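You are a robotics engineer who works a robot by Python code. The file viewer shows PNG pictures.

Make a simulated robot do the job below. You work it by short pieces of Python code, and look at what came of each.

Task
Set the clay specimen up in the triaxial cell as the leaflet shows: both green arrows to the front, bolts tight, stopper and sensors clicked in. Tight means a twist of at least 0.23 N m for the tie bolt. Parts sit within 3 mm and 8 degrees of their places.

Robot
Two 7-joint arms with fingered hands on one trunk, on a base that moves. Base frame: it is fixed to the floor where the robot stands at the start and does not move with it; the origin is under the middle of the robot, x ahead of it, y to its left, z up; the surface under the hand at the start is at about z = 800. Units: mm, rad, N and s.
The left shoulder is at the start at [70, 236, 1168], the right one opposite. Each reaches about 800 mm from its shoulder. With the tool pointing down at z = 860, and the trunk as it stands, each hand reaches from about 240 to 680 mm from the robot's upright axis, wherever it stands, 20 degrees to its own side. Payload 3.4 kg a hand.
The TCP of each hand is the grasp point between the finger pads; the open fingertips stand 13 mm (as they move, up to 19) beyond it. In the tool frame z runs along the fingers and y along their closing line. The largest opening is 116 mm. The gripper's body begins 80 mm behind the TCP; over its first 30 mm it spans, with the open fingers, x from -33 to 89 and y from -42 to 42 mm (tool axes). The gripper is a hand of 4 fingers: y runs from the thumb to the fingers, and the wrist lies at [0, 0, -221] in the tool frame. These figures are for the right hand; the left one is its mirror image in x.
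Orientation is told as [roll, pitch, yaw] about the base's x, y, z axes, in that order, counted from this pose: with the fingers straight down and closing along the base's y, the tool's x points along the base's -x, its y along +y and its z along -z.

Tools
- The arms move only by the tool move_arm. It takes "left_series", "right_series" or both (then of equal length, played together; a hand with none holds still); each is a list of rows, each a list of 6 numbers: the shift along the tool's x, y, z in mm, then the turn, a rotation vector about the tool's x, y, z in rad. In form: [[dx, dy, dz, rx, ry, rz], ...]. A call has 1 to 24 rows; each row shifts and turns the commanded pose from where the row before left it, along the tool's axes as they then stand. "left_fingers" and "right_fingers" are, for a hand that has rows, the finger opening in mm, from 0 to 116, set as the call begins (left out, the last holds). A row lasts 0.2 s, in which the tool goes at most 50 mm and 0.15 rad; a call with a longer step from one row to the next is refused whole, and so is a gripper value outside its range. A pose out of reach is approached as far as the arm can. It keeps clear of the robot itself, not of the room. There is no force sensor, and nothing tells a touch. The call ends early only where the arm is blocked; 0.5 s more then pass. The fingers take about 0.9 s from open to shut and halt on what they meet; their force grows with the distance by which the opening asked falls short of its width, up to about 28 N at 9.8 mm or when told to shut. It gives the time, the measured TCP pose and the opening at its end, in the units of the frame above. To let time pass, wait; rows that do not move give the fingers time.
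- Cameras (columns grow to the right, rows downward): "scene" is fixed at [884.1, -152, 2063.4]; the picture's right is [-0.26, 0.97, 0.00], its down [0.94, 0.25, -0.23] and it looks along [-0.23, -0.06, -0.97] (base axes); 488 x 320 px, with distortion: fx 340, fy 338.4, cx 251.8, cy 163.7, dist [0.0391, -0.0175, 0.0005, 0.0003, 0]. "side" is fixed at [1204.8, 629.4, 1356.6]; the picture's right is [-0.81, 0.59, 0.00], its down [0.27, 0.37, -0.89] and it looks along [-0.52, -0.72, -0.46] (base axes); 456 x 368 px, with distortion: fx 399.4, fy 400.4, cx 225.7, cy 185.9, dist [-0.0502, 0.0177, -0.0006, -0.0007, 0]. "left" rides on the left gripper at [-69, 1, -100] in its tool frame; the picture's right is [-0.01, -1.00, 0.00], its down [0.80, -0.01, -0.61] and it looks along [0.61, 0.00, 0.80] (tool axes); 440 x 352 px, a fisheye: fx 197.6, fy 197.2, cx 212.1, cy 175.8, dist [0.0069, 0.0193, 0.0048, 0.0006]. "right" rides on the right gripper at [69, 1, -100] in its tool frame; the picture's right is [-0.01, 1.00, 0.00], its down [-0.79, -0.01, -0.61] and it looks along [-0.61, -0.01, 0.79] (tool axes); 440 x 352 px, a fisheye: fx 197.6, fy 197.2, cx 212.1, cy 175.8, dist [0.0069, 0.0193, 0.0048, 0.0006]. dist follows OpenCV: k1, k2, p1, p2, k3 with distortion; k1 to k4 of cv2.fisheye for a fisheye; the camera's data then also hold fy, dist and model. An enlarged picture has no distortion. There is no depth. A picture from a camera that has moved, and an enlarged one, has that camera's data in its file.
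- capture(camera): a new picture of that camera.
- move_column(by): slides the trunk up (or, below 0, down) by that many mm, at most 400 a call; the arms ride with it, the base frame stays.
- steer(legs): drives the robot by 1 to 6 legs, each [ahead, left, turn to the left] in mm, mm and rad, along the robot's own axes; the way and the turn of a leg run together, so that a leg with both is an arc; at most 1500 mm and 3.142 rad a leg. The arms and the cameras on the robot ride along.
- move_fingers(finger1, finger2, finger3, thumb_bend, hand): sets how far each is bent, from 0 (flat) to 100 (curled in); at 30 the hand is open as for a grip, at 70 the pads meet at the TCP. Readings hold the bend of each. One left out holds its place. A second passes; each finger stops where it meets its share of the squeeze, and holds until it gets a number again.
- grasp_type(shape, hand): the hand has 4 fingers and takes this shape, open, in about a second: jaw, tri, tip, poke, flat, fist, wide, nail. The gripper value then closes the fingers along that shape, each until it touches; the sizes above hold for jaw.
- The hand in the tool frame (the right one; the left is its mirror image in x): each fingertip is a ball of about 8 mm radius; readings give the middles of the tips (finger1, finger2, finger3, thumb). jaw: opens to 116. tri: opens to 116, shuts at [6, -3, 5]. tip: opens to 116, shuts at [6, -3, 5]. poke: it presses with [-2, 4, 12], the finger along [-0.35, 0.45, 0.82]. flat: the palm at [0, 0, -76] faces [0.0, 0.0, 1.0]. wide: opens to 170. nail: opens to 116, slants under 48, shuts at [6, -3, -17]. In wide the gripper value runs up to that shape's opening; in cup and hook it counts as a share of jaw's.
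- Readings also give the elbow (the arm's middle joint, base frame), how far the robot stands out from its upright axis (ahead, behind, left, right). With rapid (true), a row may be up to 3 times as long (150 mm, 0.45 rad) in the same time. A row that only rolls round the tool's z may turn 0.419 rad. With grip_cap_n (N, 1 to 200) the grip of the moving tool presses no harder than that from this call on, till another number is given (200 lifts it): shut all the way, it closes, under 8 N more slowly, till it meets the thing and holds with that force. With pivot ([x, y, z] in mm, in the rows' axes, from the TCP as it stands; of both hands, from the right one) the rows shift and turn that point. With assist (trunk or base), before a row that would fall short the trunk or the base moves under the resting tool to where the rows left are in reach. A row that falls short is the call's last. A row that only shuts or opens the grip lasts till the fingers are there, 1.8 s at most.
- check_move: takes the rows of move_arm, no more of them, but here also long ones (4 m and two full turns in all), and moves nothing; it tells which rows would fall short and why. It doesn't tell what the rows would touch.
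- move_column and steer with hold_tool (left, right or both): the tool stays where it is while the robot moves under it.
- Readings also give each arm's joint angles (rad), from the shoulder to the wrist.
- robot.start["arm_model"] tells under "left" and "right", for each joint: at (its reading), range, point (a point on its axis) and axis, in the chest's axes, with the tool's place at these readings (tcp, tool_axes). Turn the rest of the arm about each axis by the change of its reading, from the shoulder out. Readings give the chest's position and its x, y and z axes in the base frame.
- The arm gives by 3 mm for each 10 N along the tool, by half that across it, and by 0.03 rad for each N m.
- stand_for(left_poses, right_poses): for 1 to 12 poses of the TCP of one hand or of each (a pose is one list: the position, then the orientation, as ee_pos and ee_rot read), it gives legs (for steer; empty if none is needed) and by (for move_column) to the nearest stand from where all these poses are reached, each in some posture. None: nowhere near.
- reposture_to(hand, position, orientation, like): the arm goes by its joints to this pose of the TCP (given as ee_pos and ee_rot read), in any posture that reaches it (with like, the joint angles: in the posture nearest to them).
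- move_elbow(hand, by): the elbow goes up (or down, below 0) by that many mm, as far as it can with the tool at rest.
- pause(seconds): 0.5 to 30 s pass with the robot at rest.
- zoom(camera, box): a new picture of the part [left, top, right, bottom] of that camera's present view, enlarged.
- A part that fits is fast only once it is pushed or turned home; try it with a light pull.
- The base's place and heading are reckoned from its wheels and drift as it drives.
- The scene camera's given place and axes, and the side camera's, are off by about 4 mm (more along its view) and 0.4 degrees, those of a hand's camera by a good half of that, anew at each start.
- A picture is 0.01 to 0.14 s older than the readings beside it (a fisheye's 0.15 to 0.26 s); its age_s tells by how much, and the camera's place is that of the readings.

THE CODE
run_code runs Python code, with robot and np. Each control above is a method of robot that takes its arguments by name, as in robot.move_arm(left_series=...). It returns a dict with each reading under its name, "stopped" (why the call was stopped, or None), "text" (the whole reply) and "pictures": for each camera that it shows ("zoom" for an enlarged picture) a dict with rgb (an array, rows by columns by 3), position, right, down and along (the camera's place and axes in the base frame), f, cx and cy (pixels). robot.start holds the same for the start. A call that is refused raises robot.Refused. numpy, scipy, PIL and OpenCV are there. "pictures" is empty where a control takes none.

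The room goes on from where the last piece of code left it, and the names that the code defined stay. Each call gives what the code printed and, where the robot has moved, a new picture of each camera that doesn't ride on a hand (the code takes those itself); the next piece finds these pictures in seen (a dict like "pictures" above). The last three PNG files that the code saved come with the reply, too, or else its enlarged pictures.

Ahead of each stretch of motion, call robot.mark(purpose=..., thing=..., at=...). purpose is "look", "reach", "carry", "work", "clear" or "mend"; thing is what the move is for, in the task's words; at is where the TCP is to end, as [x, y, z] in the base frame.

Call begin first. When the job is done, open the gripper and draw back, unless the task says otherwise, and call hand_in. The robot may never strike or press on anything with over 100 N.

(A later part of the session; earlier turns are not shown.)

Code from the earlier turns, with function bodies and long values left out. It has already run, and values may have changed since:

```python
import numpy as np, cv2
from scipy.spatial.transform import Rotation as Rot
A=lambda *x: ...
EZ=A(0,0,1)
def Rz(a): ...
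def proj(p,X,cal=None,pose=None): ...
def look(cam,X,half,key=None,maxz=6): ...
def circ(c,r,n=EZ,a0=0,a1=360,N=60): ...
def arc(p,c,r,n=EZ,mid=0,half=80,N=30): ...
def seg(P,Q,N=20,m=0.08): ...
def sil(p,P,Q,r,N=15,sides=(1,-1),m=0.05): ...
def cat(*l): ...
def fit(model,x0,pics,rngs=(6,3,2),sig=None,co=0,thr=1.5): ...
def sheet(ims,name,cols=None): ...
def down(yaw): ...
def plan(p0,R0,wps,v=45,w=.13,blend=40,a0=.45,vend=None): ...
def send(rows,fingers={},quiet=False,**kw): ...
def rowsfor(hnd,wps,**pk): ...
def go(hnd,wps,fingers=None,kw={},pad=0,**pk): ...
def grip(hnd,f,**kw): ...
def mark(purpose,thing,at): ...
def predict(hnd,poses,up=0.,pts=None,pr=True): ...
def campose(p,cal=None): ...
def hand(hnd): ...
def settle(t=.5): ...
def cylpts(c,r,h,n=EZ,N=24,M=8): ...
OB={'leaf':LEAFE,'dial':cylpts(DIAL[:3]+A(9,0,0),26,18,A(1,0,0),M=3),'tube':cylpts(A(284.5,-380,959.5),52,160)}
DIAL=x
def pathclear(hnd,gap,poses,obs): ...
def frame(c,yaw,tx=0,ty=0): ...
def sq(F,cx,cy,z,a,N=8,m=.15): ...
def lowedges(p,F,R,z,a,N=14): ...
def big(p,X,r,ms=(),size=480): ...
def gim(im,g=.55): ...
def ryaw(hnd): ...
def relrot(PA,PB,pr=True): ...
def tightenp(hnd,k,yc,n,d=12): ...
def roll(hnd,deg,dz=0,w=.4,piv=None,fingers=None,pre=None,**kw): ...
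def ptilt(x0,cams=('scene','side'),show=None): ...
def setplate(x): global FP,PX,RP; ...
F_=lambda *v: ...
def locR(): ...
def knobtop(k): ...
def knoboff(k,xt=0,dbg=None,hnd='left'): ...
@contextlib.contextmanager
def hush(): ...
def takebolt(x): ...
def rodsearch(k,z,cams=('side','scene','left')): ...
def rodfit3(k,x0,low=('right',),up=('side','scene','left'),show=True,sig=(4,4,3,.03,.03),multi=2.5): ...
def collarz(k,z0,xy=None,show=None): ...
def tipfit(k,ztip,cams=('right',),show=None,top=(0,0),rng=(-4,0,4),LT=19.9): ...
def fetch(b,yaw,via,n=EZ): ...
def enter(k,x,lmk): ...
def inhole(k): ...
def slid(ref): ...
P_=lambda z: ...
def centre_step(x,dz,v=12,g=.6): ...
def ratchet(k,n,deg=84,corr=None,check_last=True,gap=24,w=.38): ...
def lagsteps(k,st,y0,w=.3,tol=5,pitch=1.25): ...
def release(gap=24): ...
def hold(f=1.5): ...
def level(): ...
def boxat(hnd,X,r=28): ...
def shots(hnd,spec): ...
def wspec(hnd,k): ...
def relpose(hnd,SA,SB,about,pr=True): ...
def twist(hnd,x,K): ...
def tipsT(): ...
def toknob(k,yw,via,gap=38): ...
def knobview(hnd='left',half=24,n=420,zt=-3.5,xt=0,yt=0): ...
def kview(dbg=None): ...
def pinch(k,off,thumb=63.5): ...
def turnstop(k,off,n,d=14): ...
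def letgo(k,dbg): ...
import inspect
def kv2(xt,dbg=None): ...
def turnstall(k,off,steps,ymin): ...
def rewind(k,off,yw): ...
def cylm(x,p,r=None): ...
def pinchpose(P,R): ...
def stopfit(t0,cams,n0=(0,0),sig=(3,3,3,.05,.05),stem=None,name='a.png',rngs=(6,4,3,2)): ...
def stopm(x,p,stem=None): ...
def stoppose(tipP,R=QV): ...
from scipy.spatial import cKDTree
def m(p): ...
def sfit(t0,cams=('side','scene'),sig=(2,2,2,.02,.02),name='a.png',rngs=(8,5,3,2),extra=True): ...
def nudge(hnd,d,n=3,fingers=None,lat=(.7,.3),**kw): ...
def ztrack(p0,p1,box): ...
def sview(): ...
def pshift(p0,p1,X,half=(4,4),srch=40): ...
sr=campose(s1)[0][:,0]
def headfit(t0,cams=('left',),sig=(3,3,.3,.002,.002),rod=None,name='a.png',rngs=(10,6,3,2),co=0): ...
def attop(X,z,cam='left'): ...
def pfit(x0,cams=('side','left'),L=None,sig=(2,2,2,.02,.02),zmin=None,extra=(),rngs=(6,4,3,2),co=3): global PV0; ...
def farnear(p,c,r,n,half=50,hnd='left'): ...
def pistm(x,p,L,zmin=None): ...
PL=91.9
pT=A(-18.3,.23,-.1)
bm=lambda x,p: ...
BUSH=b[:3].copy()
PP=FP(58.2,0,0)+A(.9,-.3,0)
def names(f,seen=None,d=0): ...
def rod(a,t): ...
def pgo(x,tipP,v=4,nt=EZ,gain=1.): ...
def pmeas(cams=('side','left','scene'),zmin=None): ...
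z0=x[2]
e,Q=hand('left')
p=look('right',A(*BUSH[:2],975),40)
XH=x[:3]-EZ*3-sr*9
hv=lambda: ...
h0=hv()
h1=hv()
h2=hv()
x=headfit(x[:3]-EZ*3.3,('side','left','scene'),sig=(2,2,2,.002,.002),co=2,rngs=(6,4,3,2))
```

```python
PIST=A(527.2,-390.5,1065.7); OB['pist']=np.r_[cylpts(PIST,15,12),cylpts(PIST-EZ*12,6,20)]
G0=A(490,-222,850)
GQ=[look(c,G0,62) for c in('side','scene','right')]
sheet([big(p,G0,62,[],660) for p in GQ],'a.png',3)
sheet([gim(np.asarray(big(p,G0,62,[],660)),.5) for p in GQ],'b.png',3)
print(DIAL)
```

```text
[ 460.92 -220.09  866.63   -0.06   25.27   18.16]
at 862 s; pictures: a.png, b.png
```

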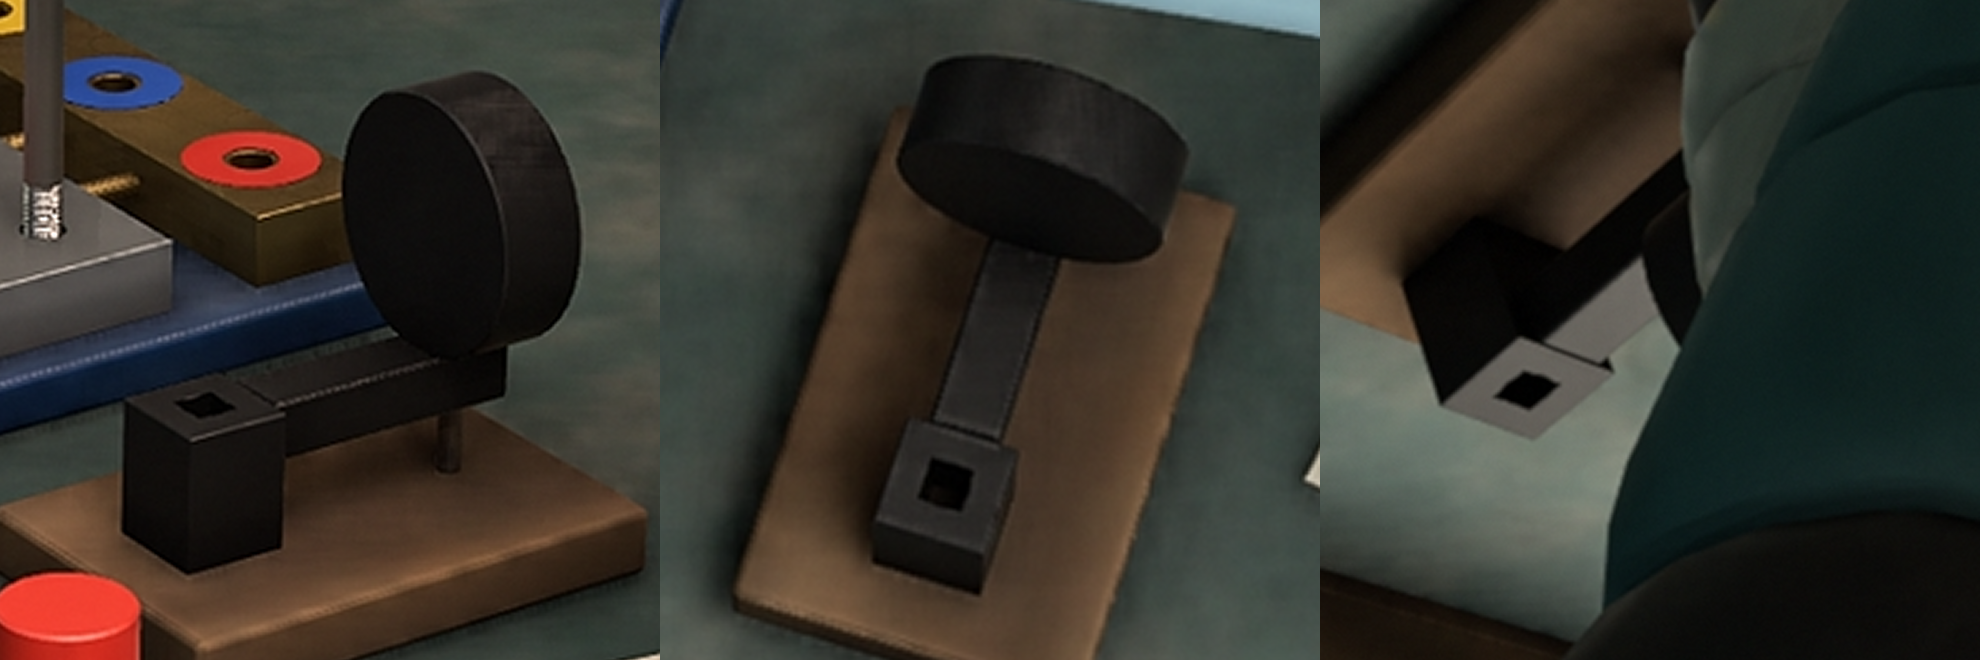

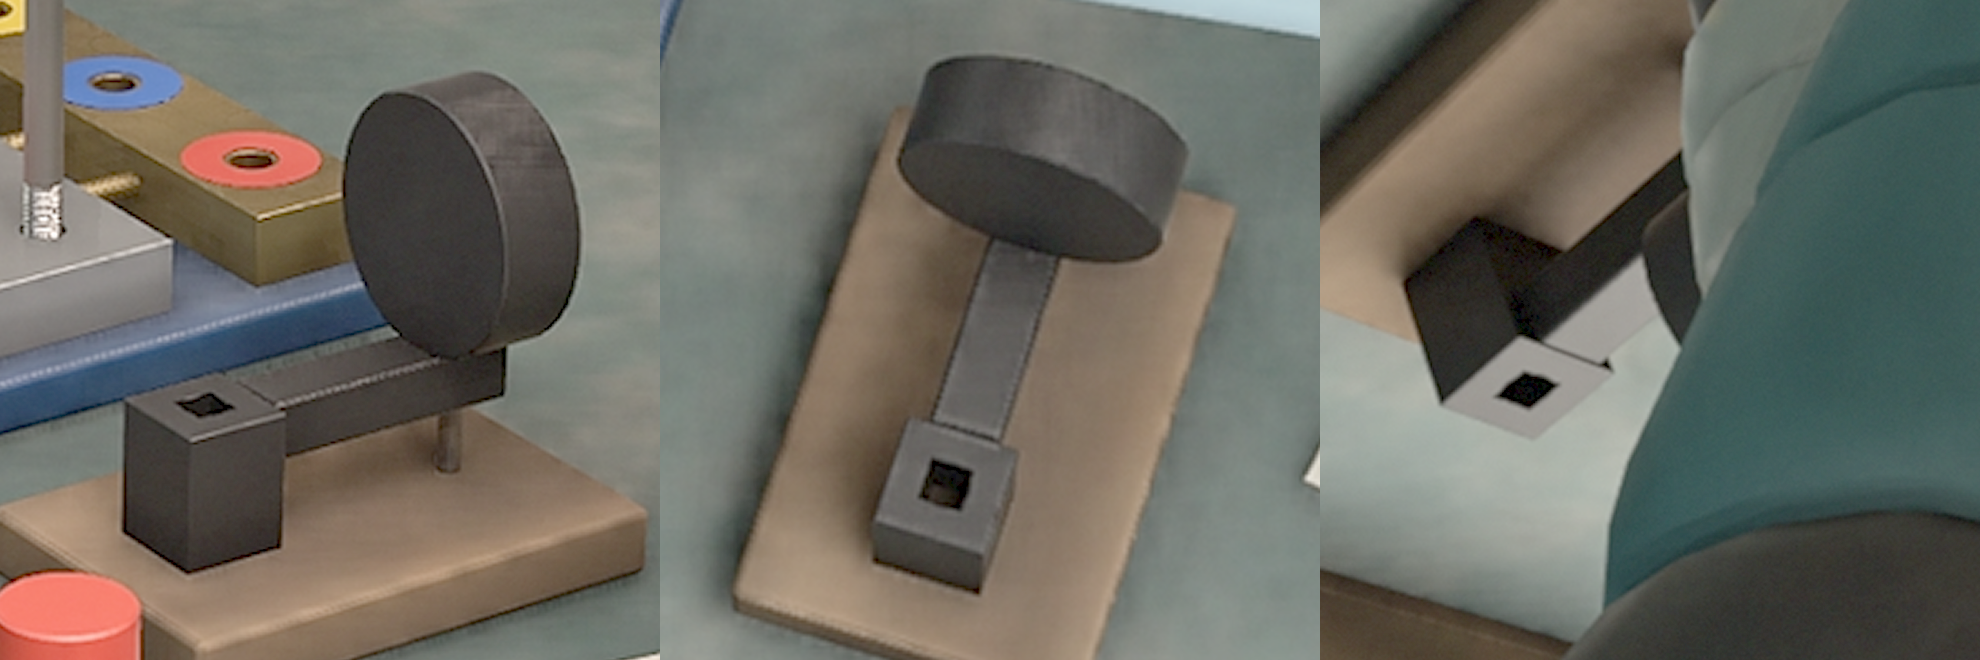

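```python
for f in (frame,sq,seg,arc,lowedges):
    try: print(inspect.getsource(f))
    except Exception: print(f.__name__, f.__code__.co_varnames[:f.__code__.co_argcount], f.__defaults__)
def unbig(p,X,r,size,uv):
    c=np.ravel(proj(p,X)); d=r*p['f']/np.linalg.norm(X-campose(p)[1]); return c-d+np.array(uv,float)*2*d/size
from scipy.optimize import least_squares
def tri(obs,X0):
    return least_squares(lambda X:np.concatenate([np.ravel(proj(p,X))-uv for p,uv in obs]),X0).x
U=lambda j,uv:(GQ[j],unbig(GQ[j],G0,62,660,(uv[0]-660*j,uv[1])))
pts={'far right top':[U(0,(125,397)),U(1,(875,523))],'far left top':[U(0,(190,440)),U(1,(983,553))],'near left top':[U(0,(285,412)),U(1,(1018,449))],'far left bottom':[U(0,(187,573)),U(1,(979,593))],'far right bottom':[U(0,(122,530)),U(1,(873,563))]}
for a,b_ in pts.items(): print(a,tri(b_,G0).round(1))
```

```text
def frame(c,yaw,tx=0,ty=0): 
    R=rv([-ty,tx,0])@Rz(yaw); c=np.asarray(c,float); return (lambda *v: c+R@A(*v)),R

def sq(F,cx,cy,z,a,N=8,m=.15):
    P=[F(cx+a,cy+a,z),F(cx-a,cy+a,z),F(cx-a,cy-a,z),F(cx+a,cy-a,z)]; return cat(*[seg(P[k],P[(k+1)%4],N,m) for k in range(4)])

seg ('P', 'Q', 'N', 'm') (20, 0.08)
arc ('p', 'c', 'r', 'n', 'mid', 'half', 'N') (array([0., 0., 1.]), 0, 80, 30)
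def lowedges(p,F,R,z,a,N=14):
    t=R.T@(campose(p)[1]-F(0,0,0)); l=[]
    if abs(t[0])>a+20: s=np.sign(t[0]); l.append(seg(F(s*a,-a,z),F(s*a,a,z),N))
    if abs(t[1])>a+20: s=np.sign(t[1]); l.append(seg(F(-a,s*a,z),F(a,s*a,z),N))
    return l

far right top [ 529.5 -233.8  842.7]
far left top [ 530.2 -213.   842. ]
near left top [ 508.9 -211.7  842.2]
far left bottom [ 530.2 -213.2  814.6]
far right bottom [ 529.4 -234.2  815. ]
at 862 s; pictures: none, as the robot has not moved
```

```python
GD=dict(a=10.8,h=27.7,b=4.2,w=7,at=-.7,ab=-12,dx=-58,dz=24.6,r=25.2,t=9.1,sz=-27.7,ae=-65)
def gaugem(x,p,g=None,parts='sleeve hole arm dial stem'):
    g=g or GD; F,R=frame(x[:3],x[3],x[4],x[5]); c=R.T@(campose(p)[1]-F(0,0,0)); a,h=g['a'],g['h']; l=[]
    key=(id(p),'sg'); s=SG.setdefault(key,np.sign(c)); sx,sy=s[0],s[1]; big_=SG.setdefault((id(p),'b'),np.abs(c)>a+12)
    if 'sleeve' in parts:
        l+=[seg(F(a,-a,0),F(a,a,0),10,.1),seg(F(-a,a,0),F(a,a,0),10,.1),seg(F(-a,-a,0),F(a,-a,0),10,.1)]
        if big_[0] and sx>0: l+=[seg(F(a,-a,-h),F(a,a,-h),10,.1),seg(F(a,-sy*a,0),F(a,-sy*a,-h),10,.1)]
        if big_[1]: l+=[seg(F(-a,sy*a,-h),F(a,sy*a,-h),10,.1),seg(F(-a,sy*a,-h*.5),F(-a,sy*a,-h),6,.1)]
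        if big_[0] and big_[1]: l+=[seg(F(sx*a,sy*a,0),F(sx*a,sy*a,-h),10,.1)]
    if 'hole' in parts and p['cam']!='side': l+=[sq(F,0,0,0,g['b'],5,.2)]
    if 'arm' in parts:
        l+=[seg(F(-13,y*g['w'],g['at']),F(-40,y*g['w'],g['at']),12,0) for y in(1,-1)]
        if p['cam']=='side': l+=[seg(F(-15,g['w'],g['ab']),F(g['ae']+2,g['w'],g['ab']),16,0),seg(F(g['ae'],g['w'],-2),F(g['ae'],g['w'],-11),5,0)]
    if 'dial' in parts:
        n=R[:,0]; cD=F(g['dx'],0,g['dz']); l+=[circ(cD+sx*n*g['t'],g['r'],n),arc(p,cD-sx*n*g['t'],g['r'],n,half=70)]
    if 'stem' in parts and p['cam']=='side':
        l+=[sil(p,F(g['dx'],0,-17),F(g['dx'],0,g['sz']+1),2.2,N=8),arc(p,F(g['dx'],0,g['sz']),2,R[:,2],half=50,N=6)]
    return cat(*l)
SG={}; keys=list(GD)
def gm(x,p): return gaugem(x[:6],p,dict(zip(keys,x[6:])))
x,i=fit(gm,[519.4,-223,842.2,-.055,0,0,*GD.values()],GQ[:2],sig=[1,1,1,.03,.02,.02]+[1]*len(keys),co=0,rngs=(5,3,2,2)); print(x[:3],x[3:6]*1e3,dict(zip(keys,x[6:].round(2))),i['inl'])
sheet([gim(np.asarray(big(p,G0,62,[gm(x,p)],900)),.6) for p in GQ[:2]],'a.png',2)
```

```text
[ 519.04 -222.79  841.92] [-57.19  -7.47  -0.91] {'a': np.float64(10.83), 'h': np.float64(27.56), 'b': np.float64(4.25), 'w': np.float64(7.33), 'at': np.float64(-0.46), 'ab': np.float64(-11.07), 'dx': np.float64(-57.93), 'dz': np.float64(25.37), 'r': np.float64(25.31), 't': np.float64(8.98), 'sz': np.float64(-27.8), 'ae': np.float64(-65.02)} 0.92
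at 862 s; pictures: a.png
```

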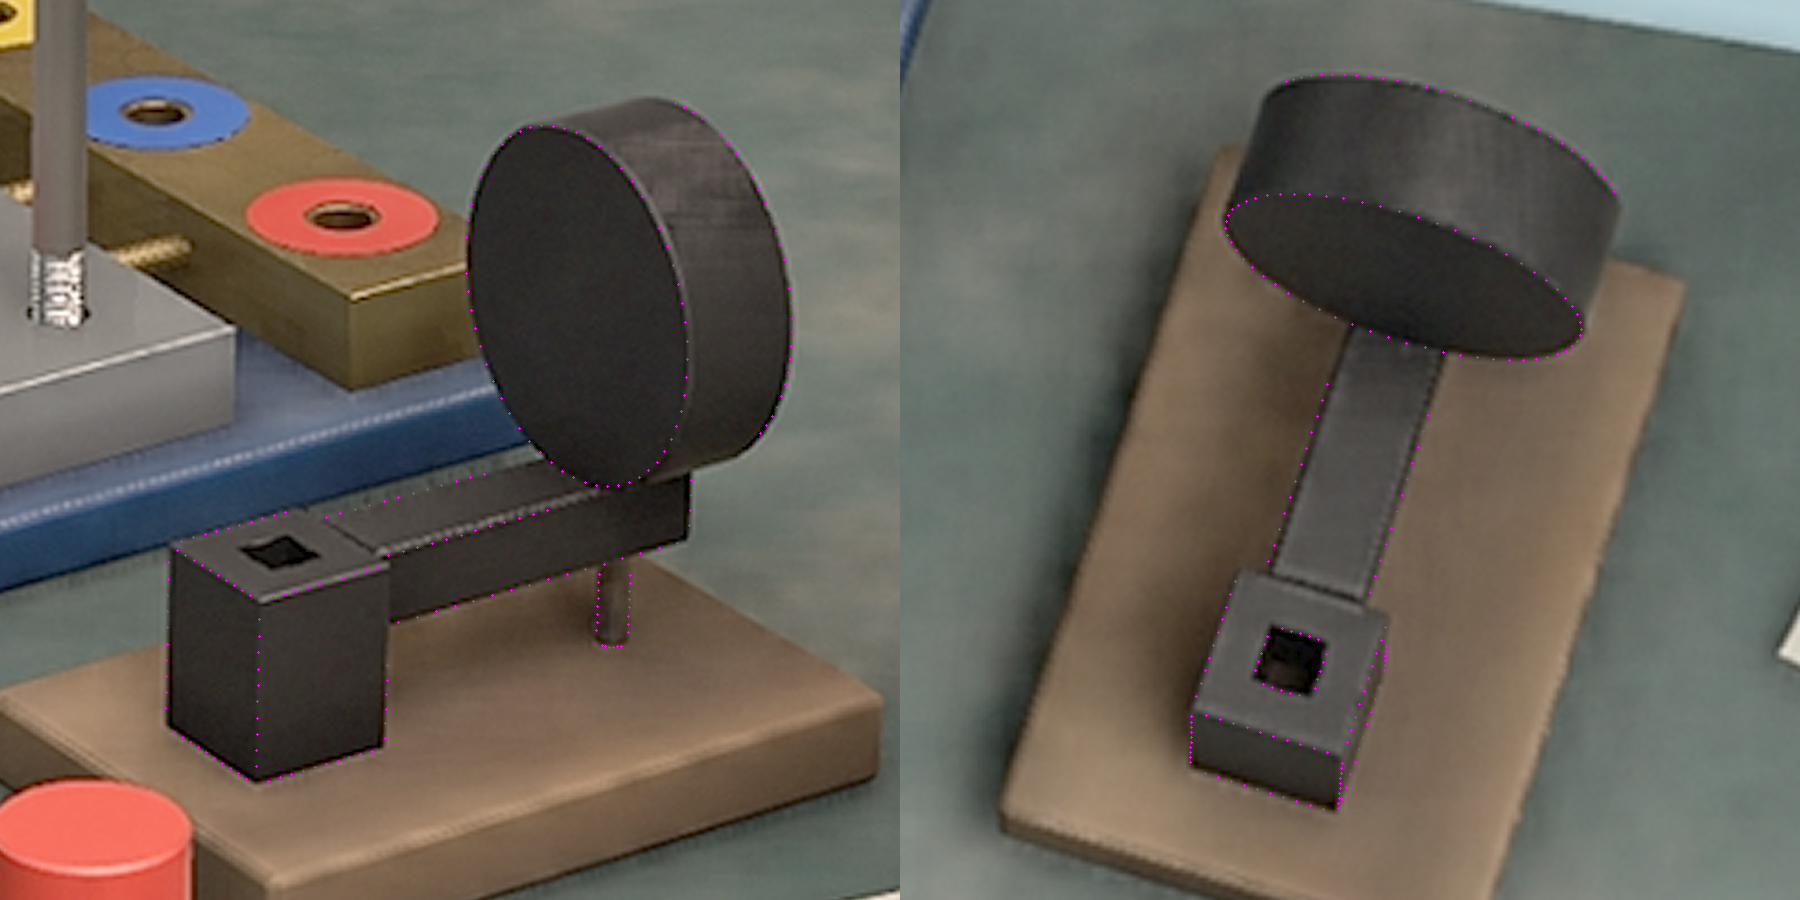

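```python
GD=dict(zip(keys,map(float,x[6:]))); GX=x[:6].copy(); GX[4:]=0
F,RG=frame(GX[:3],GX[3],0,0); QG=down(GX[3]); eG=F(-15.5,0,-1.5)
th=np.linspace(0,2*np.pi,80)
gaugepts=np.array([(GD['dx']+s*9,r_*np.cos(t_),GD['dz']+r_*np.sin(t_)) for s in(-1,0,1) for t_ in th for r_ in((25.3,) if s==0 else(25.3,21,17,12,6))])
OB['dial']=GX[:3]+gaugepts@RG.T
e,Q=hand('left')
wps=[(e+EZ*32,Q),(A(eG[0],eG[1]-25,1095),QG),(A(*eG[:2],1000),QG),(eG+EZ*32,QG)]
obs={n_:OB[n_] for n_ in('post','bush','kFL','kNL','pist','leaf','LEAF','plate','stopper','dial','tube')}
fine=plan(e,Q,wps+[(eG,QG)],v=5,w=.05,blend=25)
print({a:b for a,b in pathclear('left',40,fine,obs).items()})
print(pathclear('left',12,[(eG,QG)],{'dial':OB['dial']}))
print(robot.check_move(left_series=rowsfor('left',wps+[(eG,QG)],v=34,blend=25))['text'])
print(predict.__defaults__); predict('left',plan(e,Q,wps+[(eG,QG)],v=40,w=.1,blend=25))
```

```text
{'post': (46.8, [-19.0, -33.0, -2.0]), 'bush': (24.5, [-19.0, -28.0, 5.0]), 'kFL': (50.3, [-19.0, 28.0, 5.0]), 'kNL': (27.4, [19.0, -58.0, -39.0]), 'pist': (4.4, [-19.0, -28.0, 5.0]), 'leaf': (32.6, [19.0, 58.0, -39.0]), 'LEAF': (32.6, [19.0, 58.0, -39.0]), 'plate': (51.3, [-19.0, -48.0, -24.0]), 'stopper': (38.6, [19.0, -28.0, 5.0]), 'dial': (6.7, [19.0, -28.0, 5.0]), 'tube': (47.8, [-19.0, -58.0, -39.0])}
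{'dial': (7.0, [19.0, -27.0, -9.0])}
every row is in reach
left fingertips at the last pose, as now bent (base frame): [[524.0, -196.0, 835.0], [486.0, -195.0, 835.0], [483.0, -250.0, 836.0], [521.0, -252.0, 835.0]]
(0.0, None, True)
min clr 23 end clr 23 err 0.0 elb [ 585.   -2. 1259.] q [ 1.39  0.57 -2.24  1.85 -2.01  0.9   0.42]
at 862 s; pictures: scene, side
```

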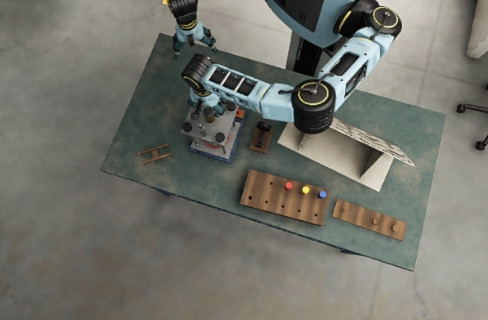

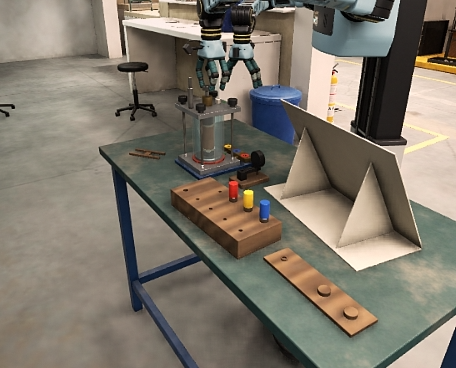

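```python
mark('reach','dial gauge',eG)
wps=[(e+EZ*32,Q),(A(eG[0]+14,eG[1]-28,1098),QG),(A(eG[0]+12,eG[1]-6,985),QG),(eG+A(3,0,45),QG)]
fine=plan(e,Q,wps,v=5,w=.05,blend=22); print({a:b[0] for a,b in pathclear('left',40,fine,obs).items()})
go('left',wps,v=32,blend=22); settle()
def gfit(x0,cams,sig,parts='sleeve hole arm dial stem',co=3,rngs=(6,4,3,2),half=58,extra=(),ctr=(-25,0,0),size=640,name='a.png'):
    SG.clear(); F,R=frame(x0[:3],*x0[3:6]); c0=F(*ctr); ps=[look(c,c0,half) for c in cams]
    pp=lambda p:(parts[p['cam']] if isinstance(parts,dict) else parts)
    x,i=fit(lambda x,p:gaugem(x,p,None,pp(p)),x0,ps,sig=sig,co=co,rngs=rngs); F,R=frame(x[:3],*x[3:6]); e,Q=hand('left')
    print('sleeve top',x[:3].round(2),'bottom',F(0,0,-GD['h']).round(2),'yaw,lean mrad',(x[3:6]*1e3).round(0),'in tool',((x[:3]-e)@Q).round(2),'rel rot',(Rot.from_matrix(Q.T@R@down(0)).as_rotvec()*1e3).round(0),i['inl'])
    sheet([gim(np.asarray(big(p,c0,half,[gaugem(x,p,None,pp(p)),*extra],size)),.6) for p in ps],name,3); return x,ps
x,ps=gfit(GX,('left',),(3,3,.1,.02,.002,.002),parts='sleeve hole arm',co=0,rngs=(10,6,3,2),half=40,ctr=(-10,0,0))
p=look('side',A(480,-180,1060),140); gim(p['rgb'],.8).save('b.png')
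```

```text
{'post': 43.7, 'bush': 24.5, 'kFL': 47.7, 'kNL': 23.8, 'pist': 4.4, 'leaf': 47.1, 'LEAF': 47.1, 'plate': 78.7, 'stopper': 38.6, 'dial': 10.3, 'tube': 43.9}
left p [ 507.86 -221.89  883.7 ] rpy [  1.   1. -64.] gap 40.0 elb [ 590.   12. 1284.] q [ 1.48  0.64 -2.2   1.96 -1.95  0.98  0.39] leaf 43 chestz 1322.0 t 865.8 
sleeve top [ 518.74 -222.52  841.89] bottom [ 518.98 -222.88  814.34] yaw,lean mrad [-64.  -9.  13.] in tool [-10.51   0.28  42.67] rel rot [ 13. -10.  -0.] 0.82
at 866 s; pictures: scene, side, a.png, b.png
```

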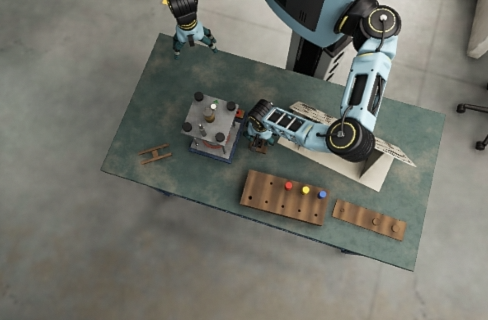

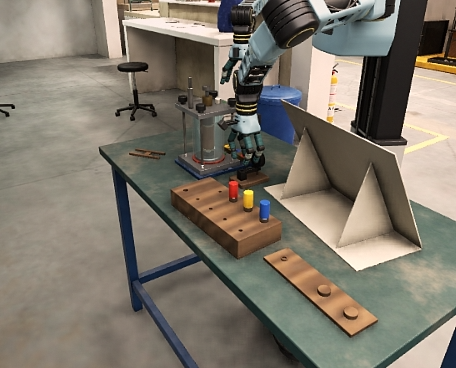

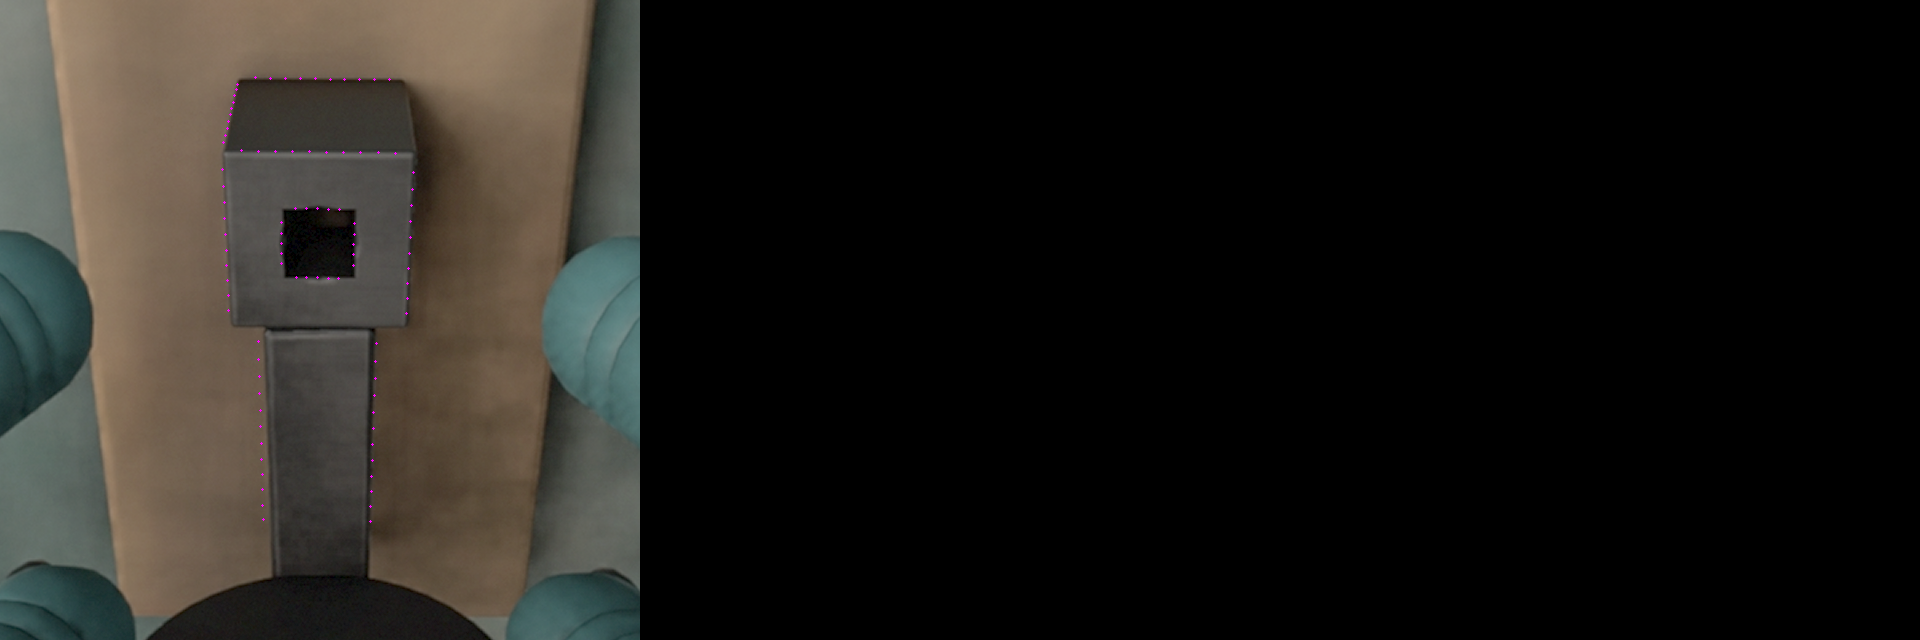

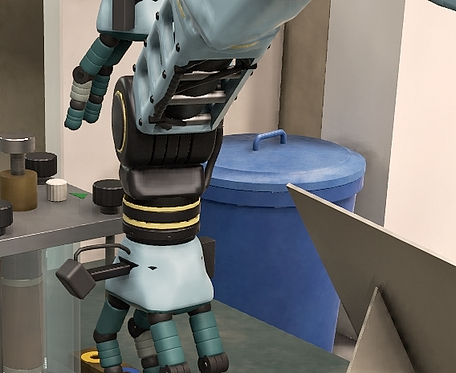

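```python
GD['w']=6.6; GD['a']=10.75
e,Q=hand('left'); t=(x[:3]-e)@Q
nudge('left',Q@(t-A(-15.8,0,-1.5)),5,fingers=36,lat=(.2,.4,.4))
x,ps=gfit(GX,('left',),(3,3,.1,.02,.002,.002),parts='sleeve hole arm',co=0,rngs=(10,6,3,2),half=40,ctr=(-18,0,0))
p=look('side',G0,60); gim(p['rgb'],.6).save('b.png')
```

```text
left p [ 502.37 -222.42  841.7 ] rpy [  1.   1. -64.] gap 35.3 elb [ 583.    2. 1256.] q [ 1.35  0.59 -2.2   1.85 -2.03  0.93  0.4 ] leaf 22 chestz 1324.8 t 867.9 
sleeve top [ 519.18 -222.89  841.94] bottom [ 519.31 -223.25  814.39] yaw,lean mrad [-49.  -5.  13.] in tool [-16.67   0.18  -1.16] rel rot [ 13.  -7. -15.] 0.87
at 868 s; pictures: scene, side, a.png, b.png
```

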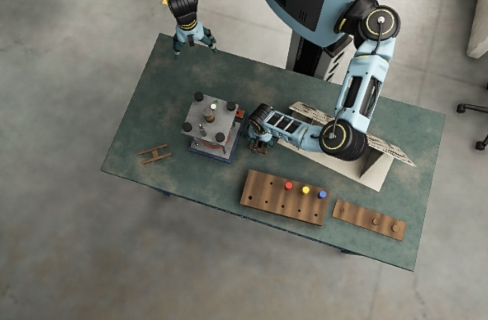

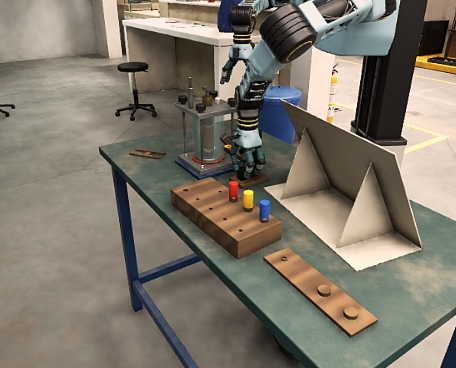

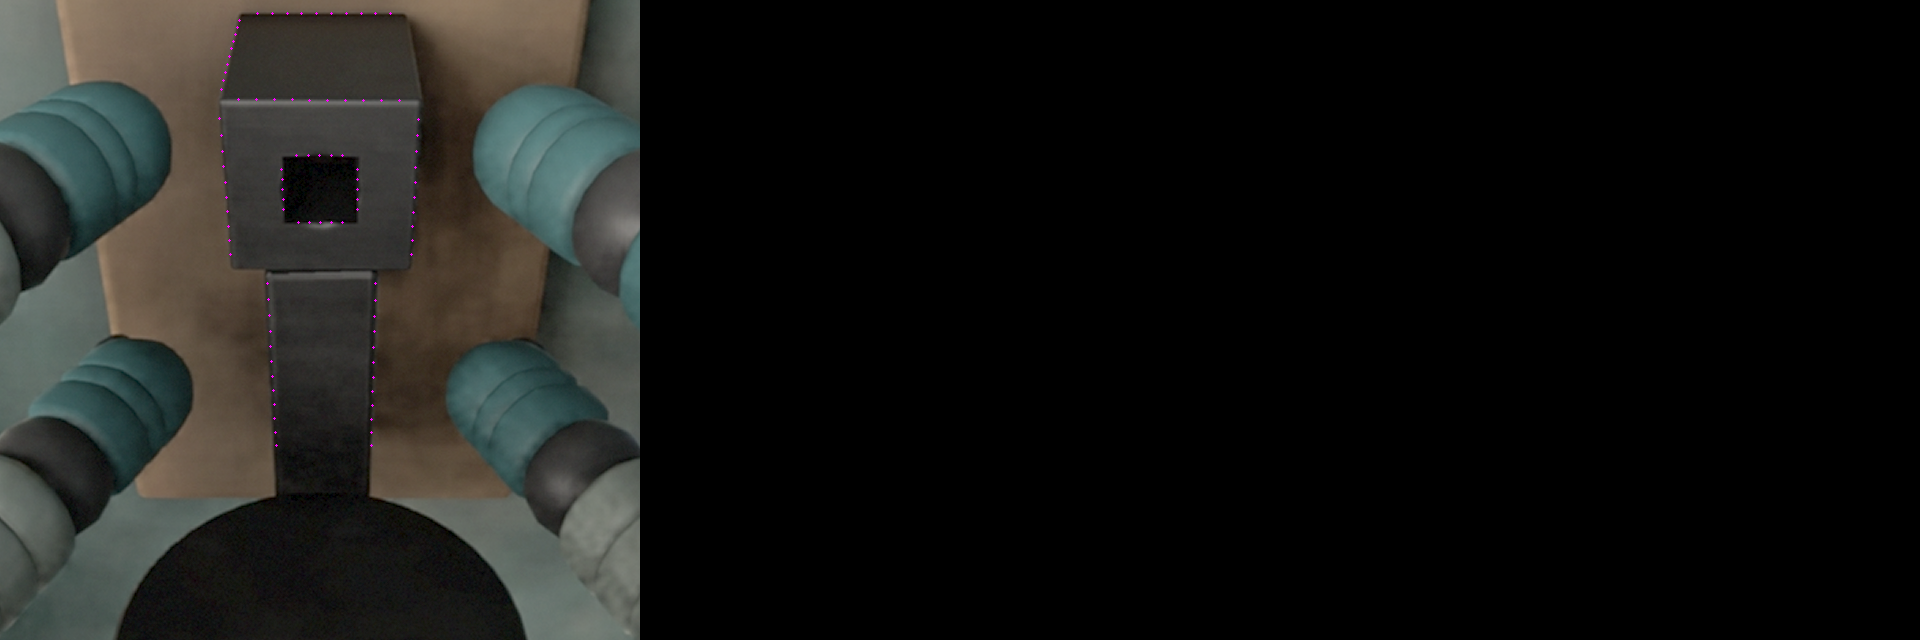

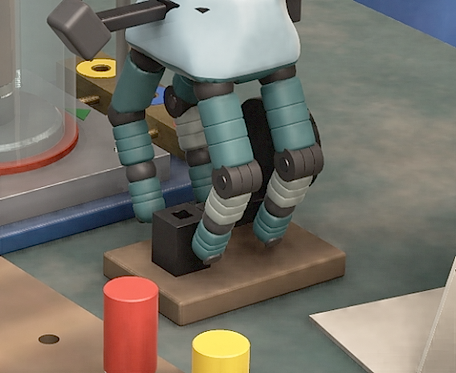

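```python
send({'left':[[0,0,1.5,0,0,0],[0]*6,[0]*6]},{'left':2}); settle(); print(tipsT())
mark('carry','dial gauge',A(569,-392.5,1093))
e,Q=hand('left'); go('left',[(e+A(3,0,60),Q)],v=18); settle()
e,Q=hand('left'); x0=A(*(e+Q@A(-16.7,.2,-3.5)),ryaw('left'),0,0)
x,ps=gfit(x0,('left','side'),(2,2,2,.02,.03,.03),parts={'left':'sleeve hole arm','side':'sleeve stem'},co=2,rngs=(8,5,3,2),half=48,ctr=(-22,0,-8))
```

```text
left p [ 502.96 -220.62  838.5 ] rpy [  1.   1. -64.] gap 16.1 elb [ 582.    2. 1255.] q [ 1.35  0.59 -2.2   1.84 -2.04  0.93  0.4 ] leaf 21 chestz 1324.8 t 869.5 
[[-18.4, 15.1, 3.5], [19.1, 12.3, 4.1], [19.0, -11.2, 4.4], [-19.3, -15.0, 3.1]]
left p [ 504.86 -221.8   899.5 ] rpy [ -1.  -1. -64.] gap 16.7 elb [ 589.   23. 1287.] q [ 1.48  0.68 -2.15  2.01 -1.96  1.03  0.38] leaf 48 chestz 1324.8 t 871.7 
sleeve top [ 522.02 -221.88  903.1 ] bottom [ 522.36 -222.65  875.55] yaw,lean mrad [-58. -12.  28.] in tool [-16.5    0.69  -3.86] rel rot [ 29. -12.  -6.] 0.84
at 872 s; pictures: scene, side, a.png
```

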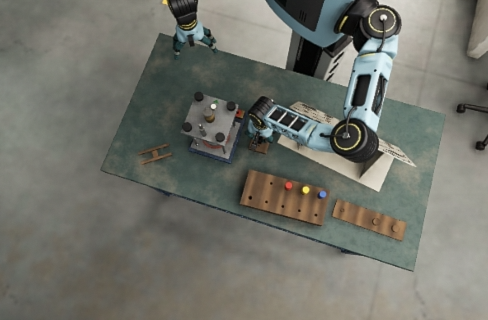

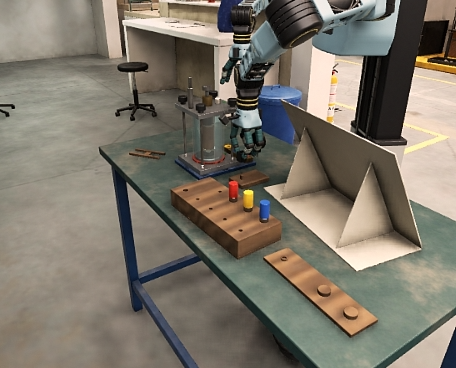

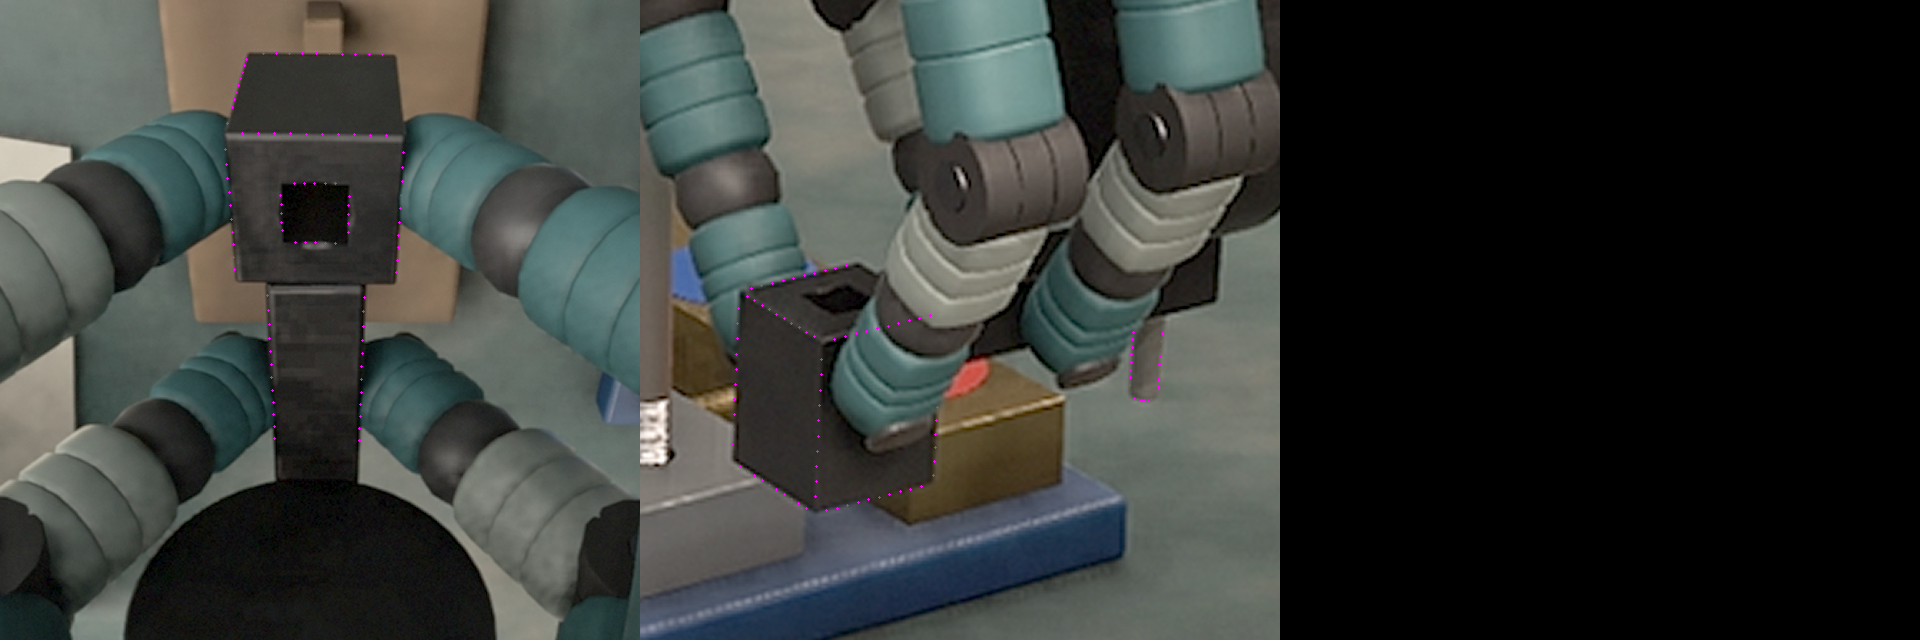

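```python
gT=(x[:3]-e)@Q; F,R=frame(x[:3],*x[3:6]); gR=Q.T@R
def postm(x,p,a=None):
    F,R=frame(x[:3],x[3],0,0); a=a or x[4]; c=R.T@(campose(p)[1]-x[:3]); sx,sy=SG.setdefault((id(p),'p'),np.sign(c[:2])); H_=x[5]
    l=[seg(F(sx*a,-sy*a,-2),F(sx*a,-sy*a,-H_+3),12,0),seg(F(-sx*a,sy*a,-2),F(-sx*a,sy*a,-H_+3),12,0),seg(F(sx*a,sy*a,-2),F(sx*a,sy*a,-H_+3),12,0),
       seg(F(-sx*a,-a,-.3),F(-sx*a,a,-.3),5,.2),seg(F(-a,-sy*a,-.3),F(a,-sy*a,-.3),5,.2),sil(p,F(0,0,-H_-2),F(0,0,-H_-45),7.9,N=16),arc(p,F(0,0,-H_-.5),7.9,half=70,N=12)]
    return cat(*l)
SG.clear(); ps=[look(c,PP+EZ*65,40) for c in('side','scene')]
xp,i=fit(postm,[*(PP+EZ*92),-.056,3.9,30],ps,sig=(2,2,2,.01,.5,1),co=0,rngs=(5,3,2,2)); print(xp[:3],xp[3]*1e3,xp[4:],i['inl'],'yaw from bush',np.arctan2(*(xp[:2]-BUSH[:2])[::-1]))
sheet([gim(np.asarray(big(p,PP+EZ*72,30,[postm(xp,p)],800)),.7) for p in ps],'a.png',2)
```

```text
[ 585.35 -393.26 1097.73] -59.57296059637196 [ 3.78 29.58] 0.82 yaw from bush -0.04436729578970017
at 872 s; pictures: a.png
```

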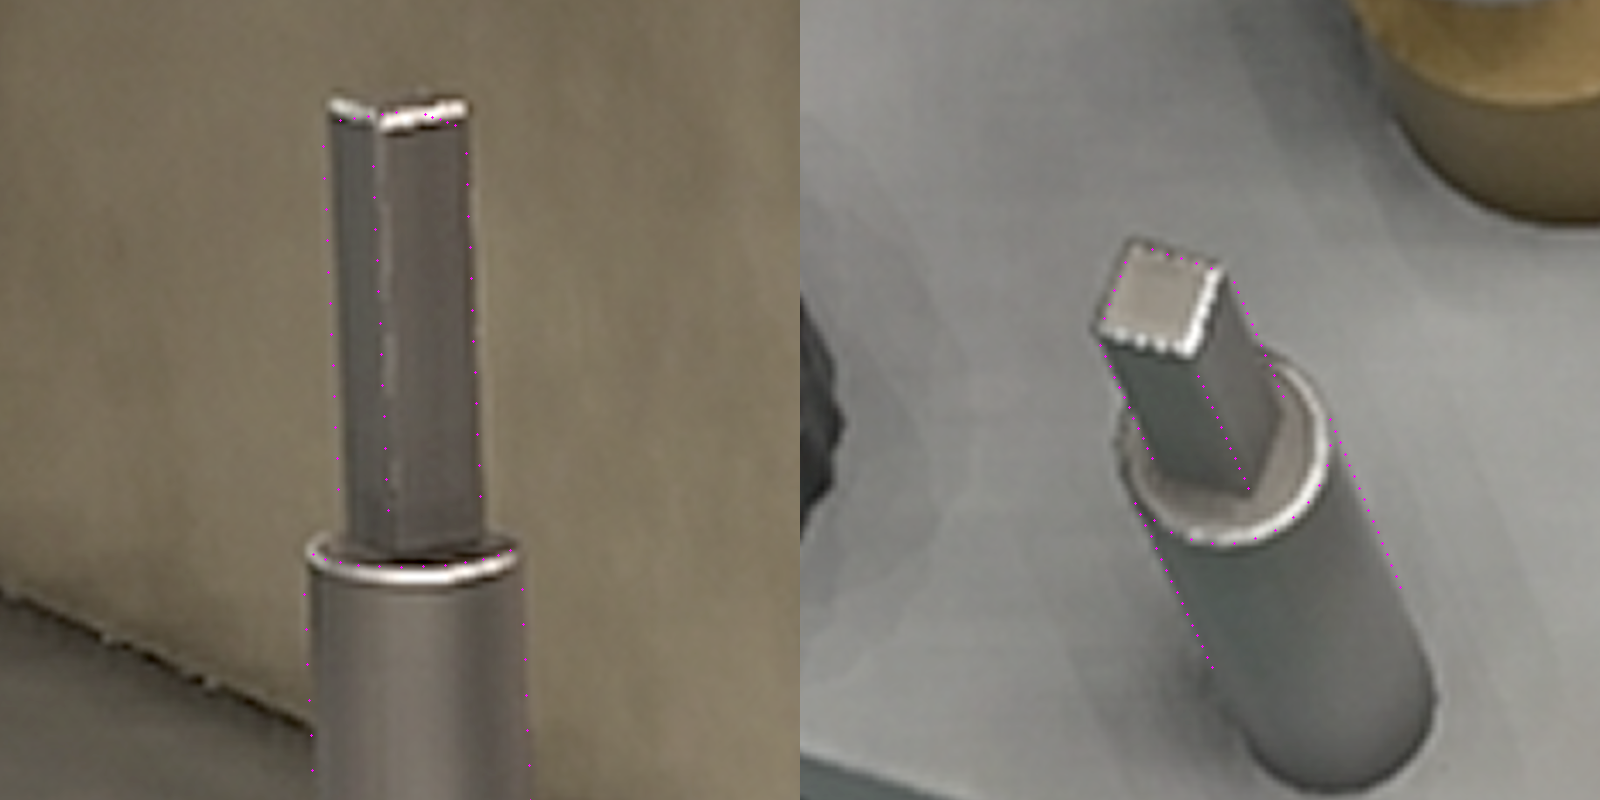

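```python
POST=A(585.4,-393.35,1098.7); PYAW=-.049
e,Q=hand('left'); F,R=frame(x[:3],x[3],-.009,.021); gR=Q.T@R
QT=Rz(PYAW)@gR.T; eT=POST+EZ*(8+27.6)-QT@gT
wps=[(A(528,-228,1010),Q),(A(560,-275,1135),QT),(A(*eT[:2],1146),QT),(eT,QT)]
fine=plan(e,Q,wps,v=5,w=.05,blend=22); obs={n_:OB[n_] for n_ in('post','bush','kFL','kNL','pist','leaf','plate','stopper','tube')}
print({a:b[0] for a,b in pathclear('left',16,fine,obs).items()})
gp=np.r_[gaugepts[::12],[(sx*11,sy*11,-27.6) for sx in(-1,0,1) for sy in(-1,0,1)],[(-58,0,-28)]]
gw=np.concatenate([p_+(gT+gp@gR.T)@R_.T for p_,R_ in fine])
print({n_:round(cKDTree(np.asarray(obs[n_])[:,:3]).query(gw)[0].min(),1) for n_ in obs})
print(robot.check_move(left_series=rowsfor('left',wps,v=28,blend=22))['text'])
go('left',wps,v=28,blend=22); settle()
def postpts():
    F,R=frame(POST,PYAW,0,0); return cat(sq(F,0,0,0,3.9,6,0),*[seg(F(a*3.9,b*3.9,0),F(a*3.9,b*3.9,-30),10,0) for a in(1,-1) for b in(1,-1)])
def gmeas(cams=('left','side','scene'),parts={'left':'sleeve hole arm','side':'sleeve stem','scene':'sleeve hole'}):
    e,Q=hand('left'); R=Q@gR; x0=A(*(e+Q@gT),np.arctan2(R[1,0],R[0,0]),R[0,2],R[1,2])
    x,ps=gfit(x0,cams,(2,2,2,.02,.02,.02),parts=parts,co=2,rngs=(8,5,3,2),half=48,ctr=(-16,0,-18),extra=[postpts()])
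    F,R=frame(x[:3],*x[3:6]); print('bottom-post',(F(0,0,-GD['h'])-POST).round(2),'yaw err',round((x[3]-PYAW)*1e3)); return x,ps
x,ps=gmeas()
```

```text
{'post': 21.9, 'bush': 81.1, 'kFL': 45.6, 'kNL': 34.0, 'pist': 53.3, 'leaf': 51.3, 'plate': 97.9, 'stopper': 90.1, 'tube': 49.6}
{'post': np.float64(9.1), 'bush': np.float64(72.8), 'kFL': np.float64(64.0), 'kNL': np.float64(67.0), 'pist': np.float64(41.2), 'leaf': np.float64(64.8), 'plate': np.float64(99.4), 'stopper': np.float64(89.6), 'tube': np.float64(93.0)}
every row is in reach
left fingertips at the last pose, as now bent (base frame): [[587.0, -379.0, 1127.0], [549.0, -381.0, 1127.0], [548.0, -404.0, 1127.0], [585.0, -410.0, 1128.0]]
left p [ 570.11 -394.45 1131.3 ] rpy [ 26.   9. -48.] gap 16.7 elb [ 566.  -94. 1380.] q [ 1.8   0.25 -1.78  1.39 -1.32  1.49  0.03] leaf 227 chestz 1325.3 t 875.9 
sleeve top [ 585.71 -394.79 1133.89] bottom [ 585.92 -394.42 1106.34] yaw,lean mrad [-47.  -8. -13.] in tool [-16.03   0.42  -2.61] rel rot [ 11. -16.  -1.] 0.76
bottom-post [ 0.52 -1.07  7.64] yaw err 2
at 876 s; pictures: scene, side, a.png
```

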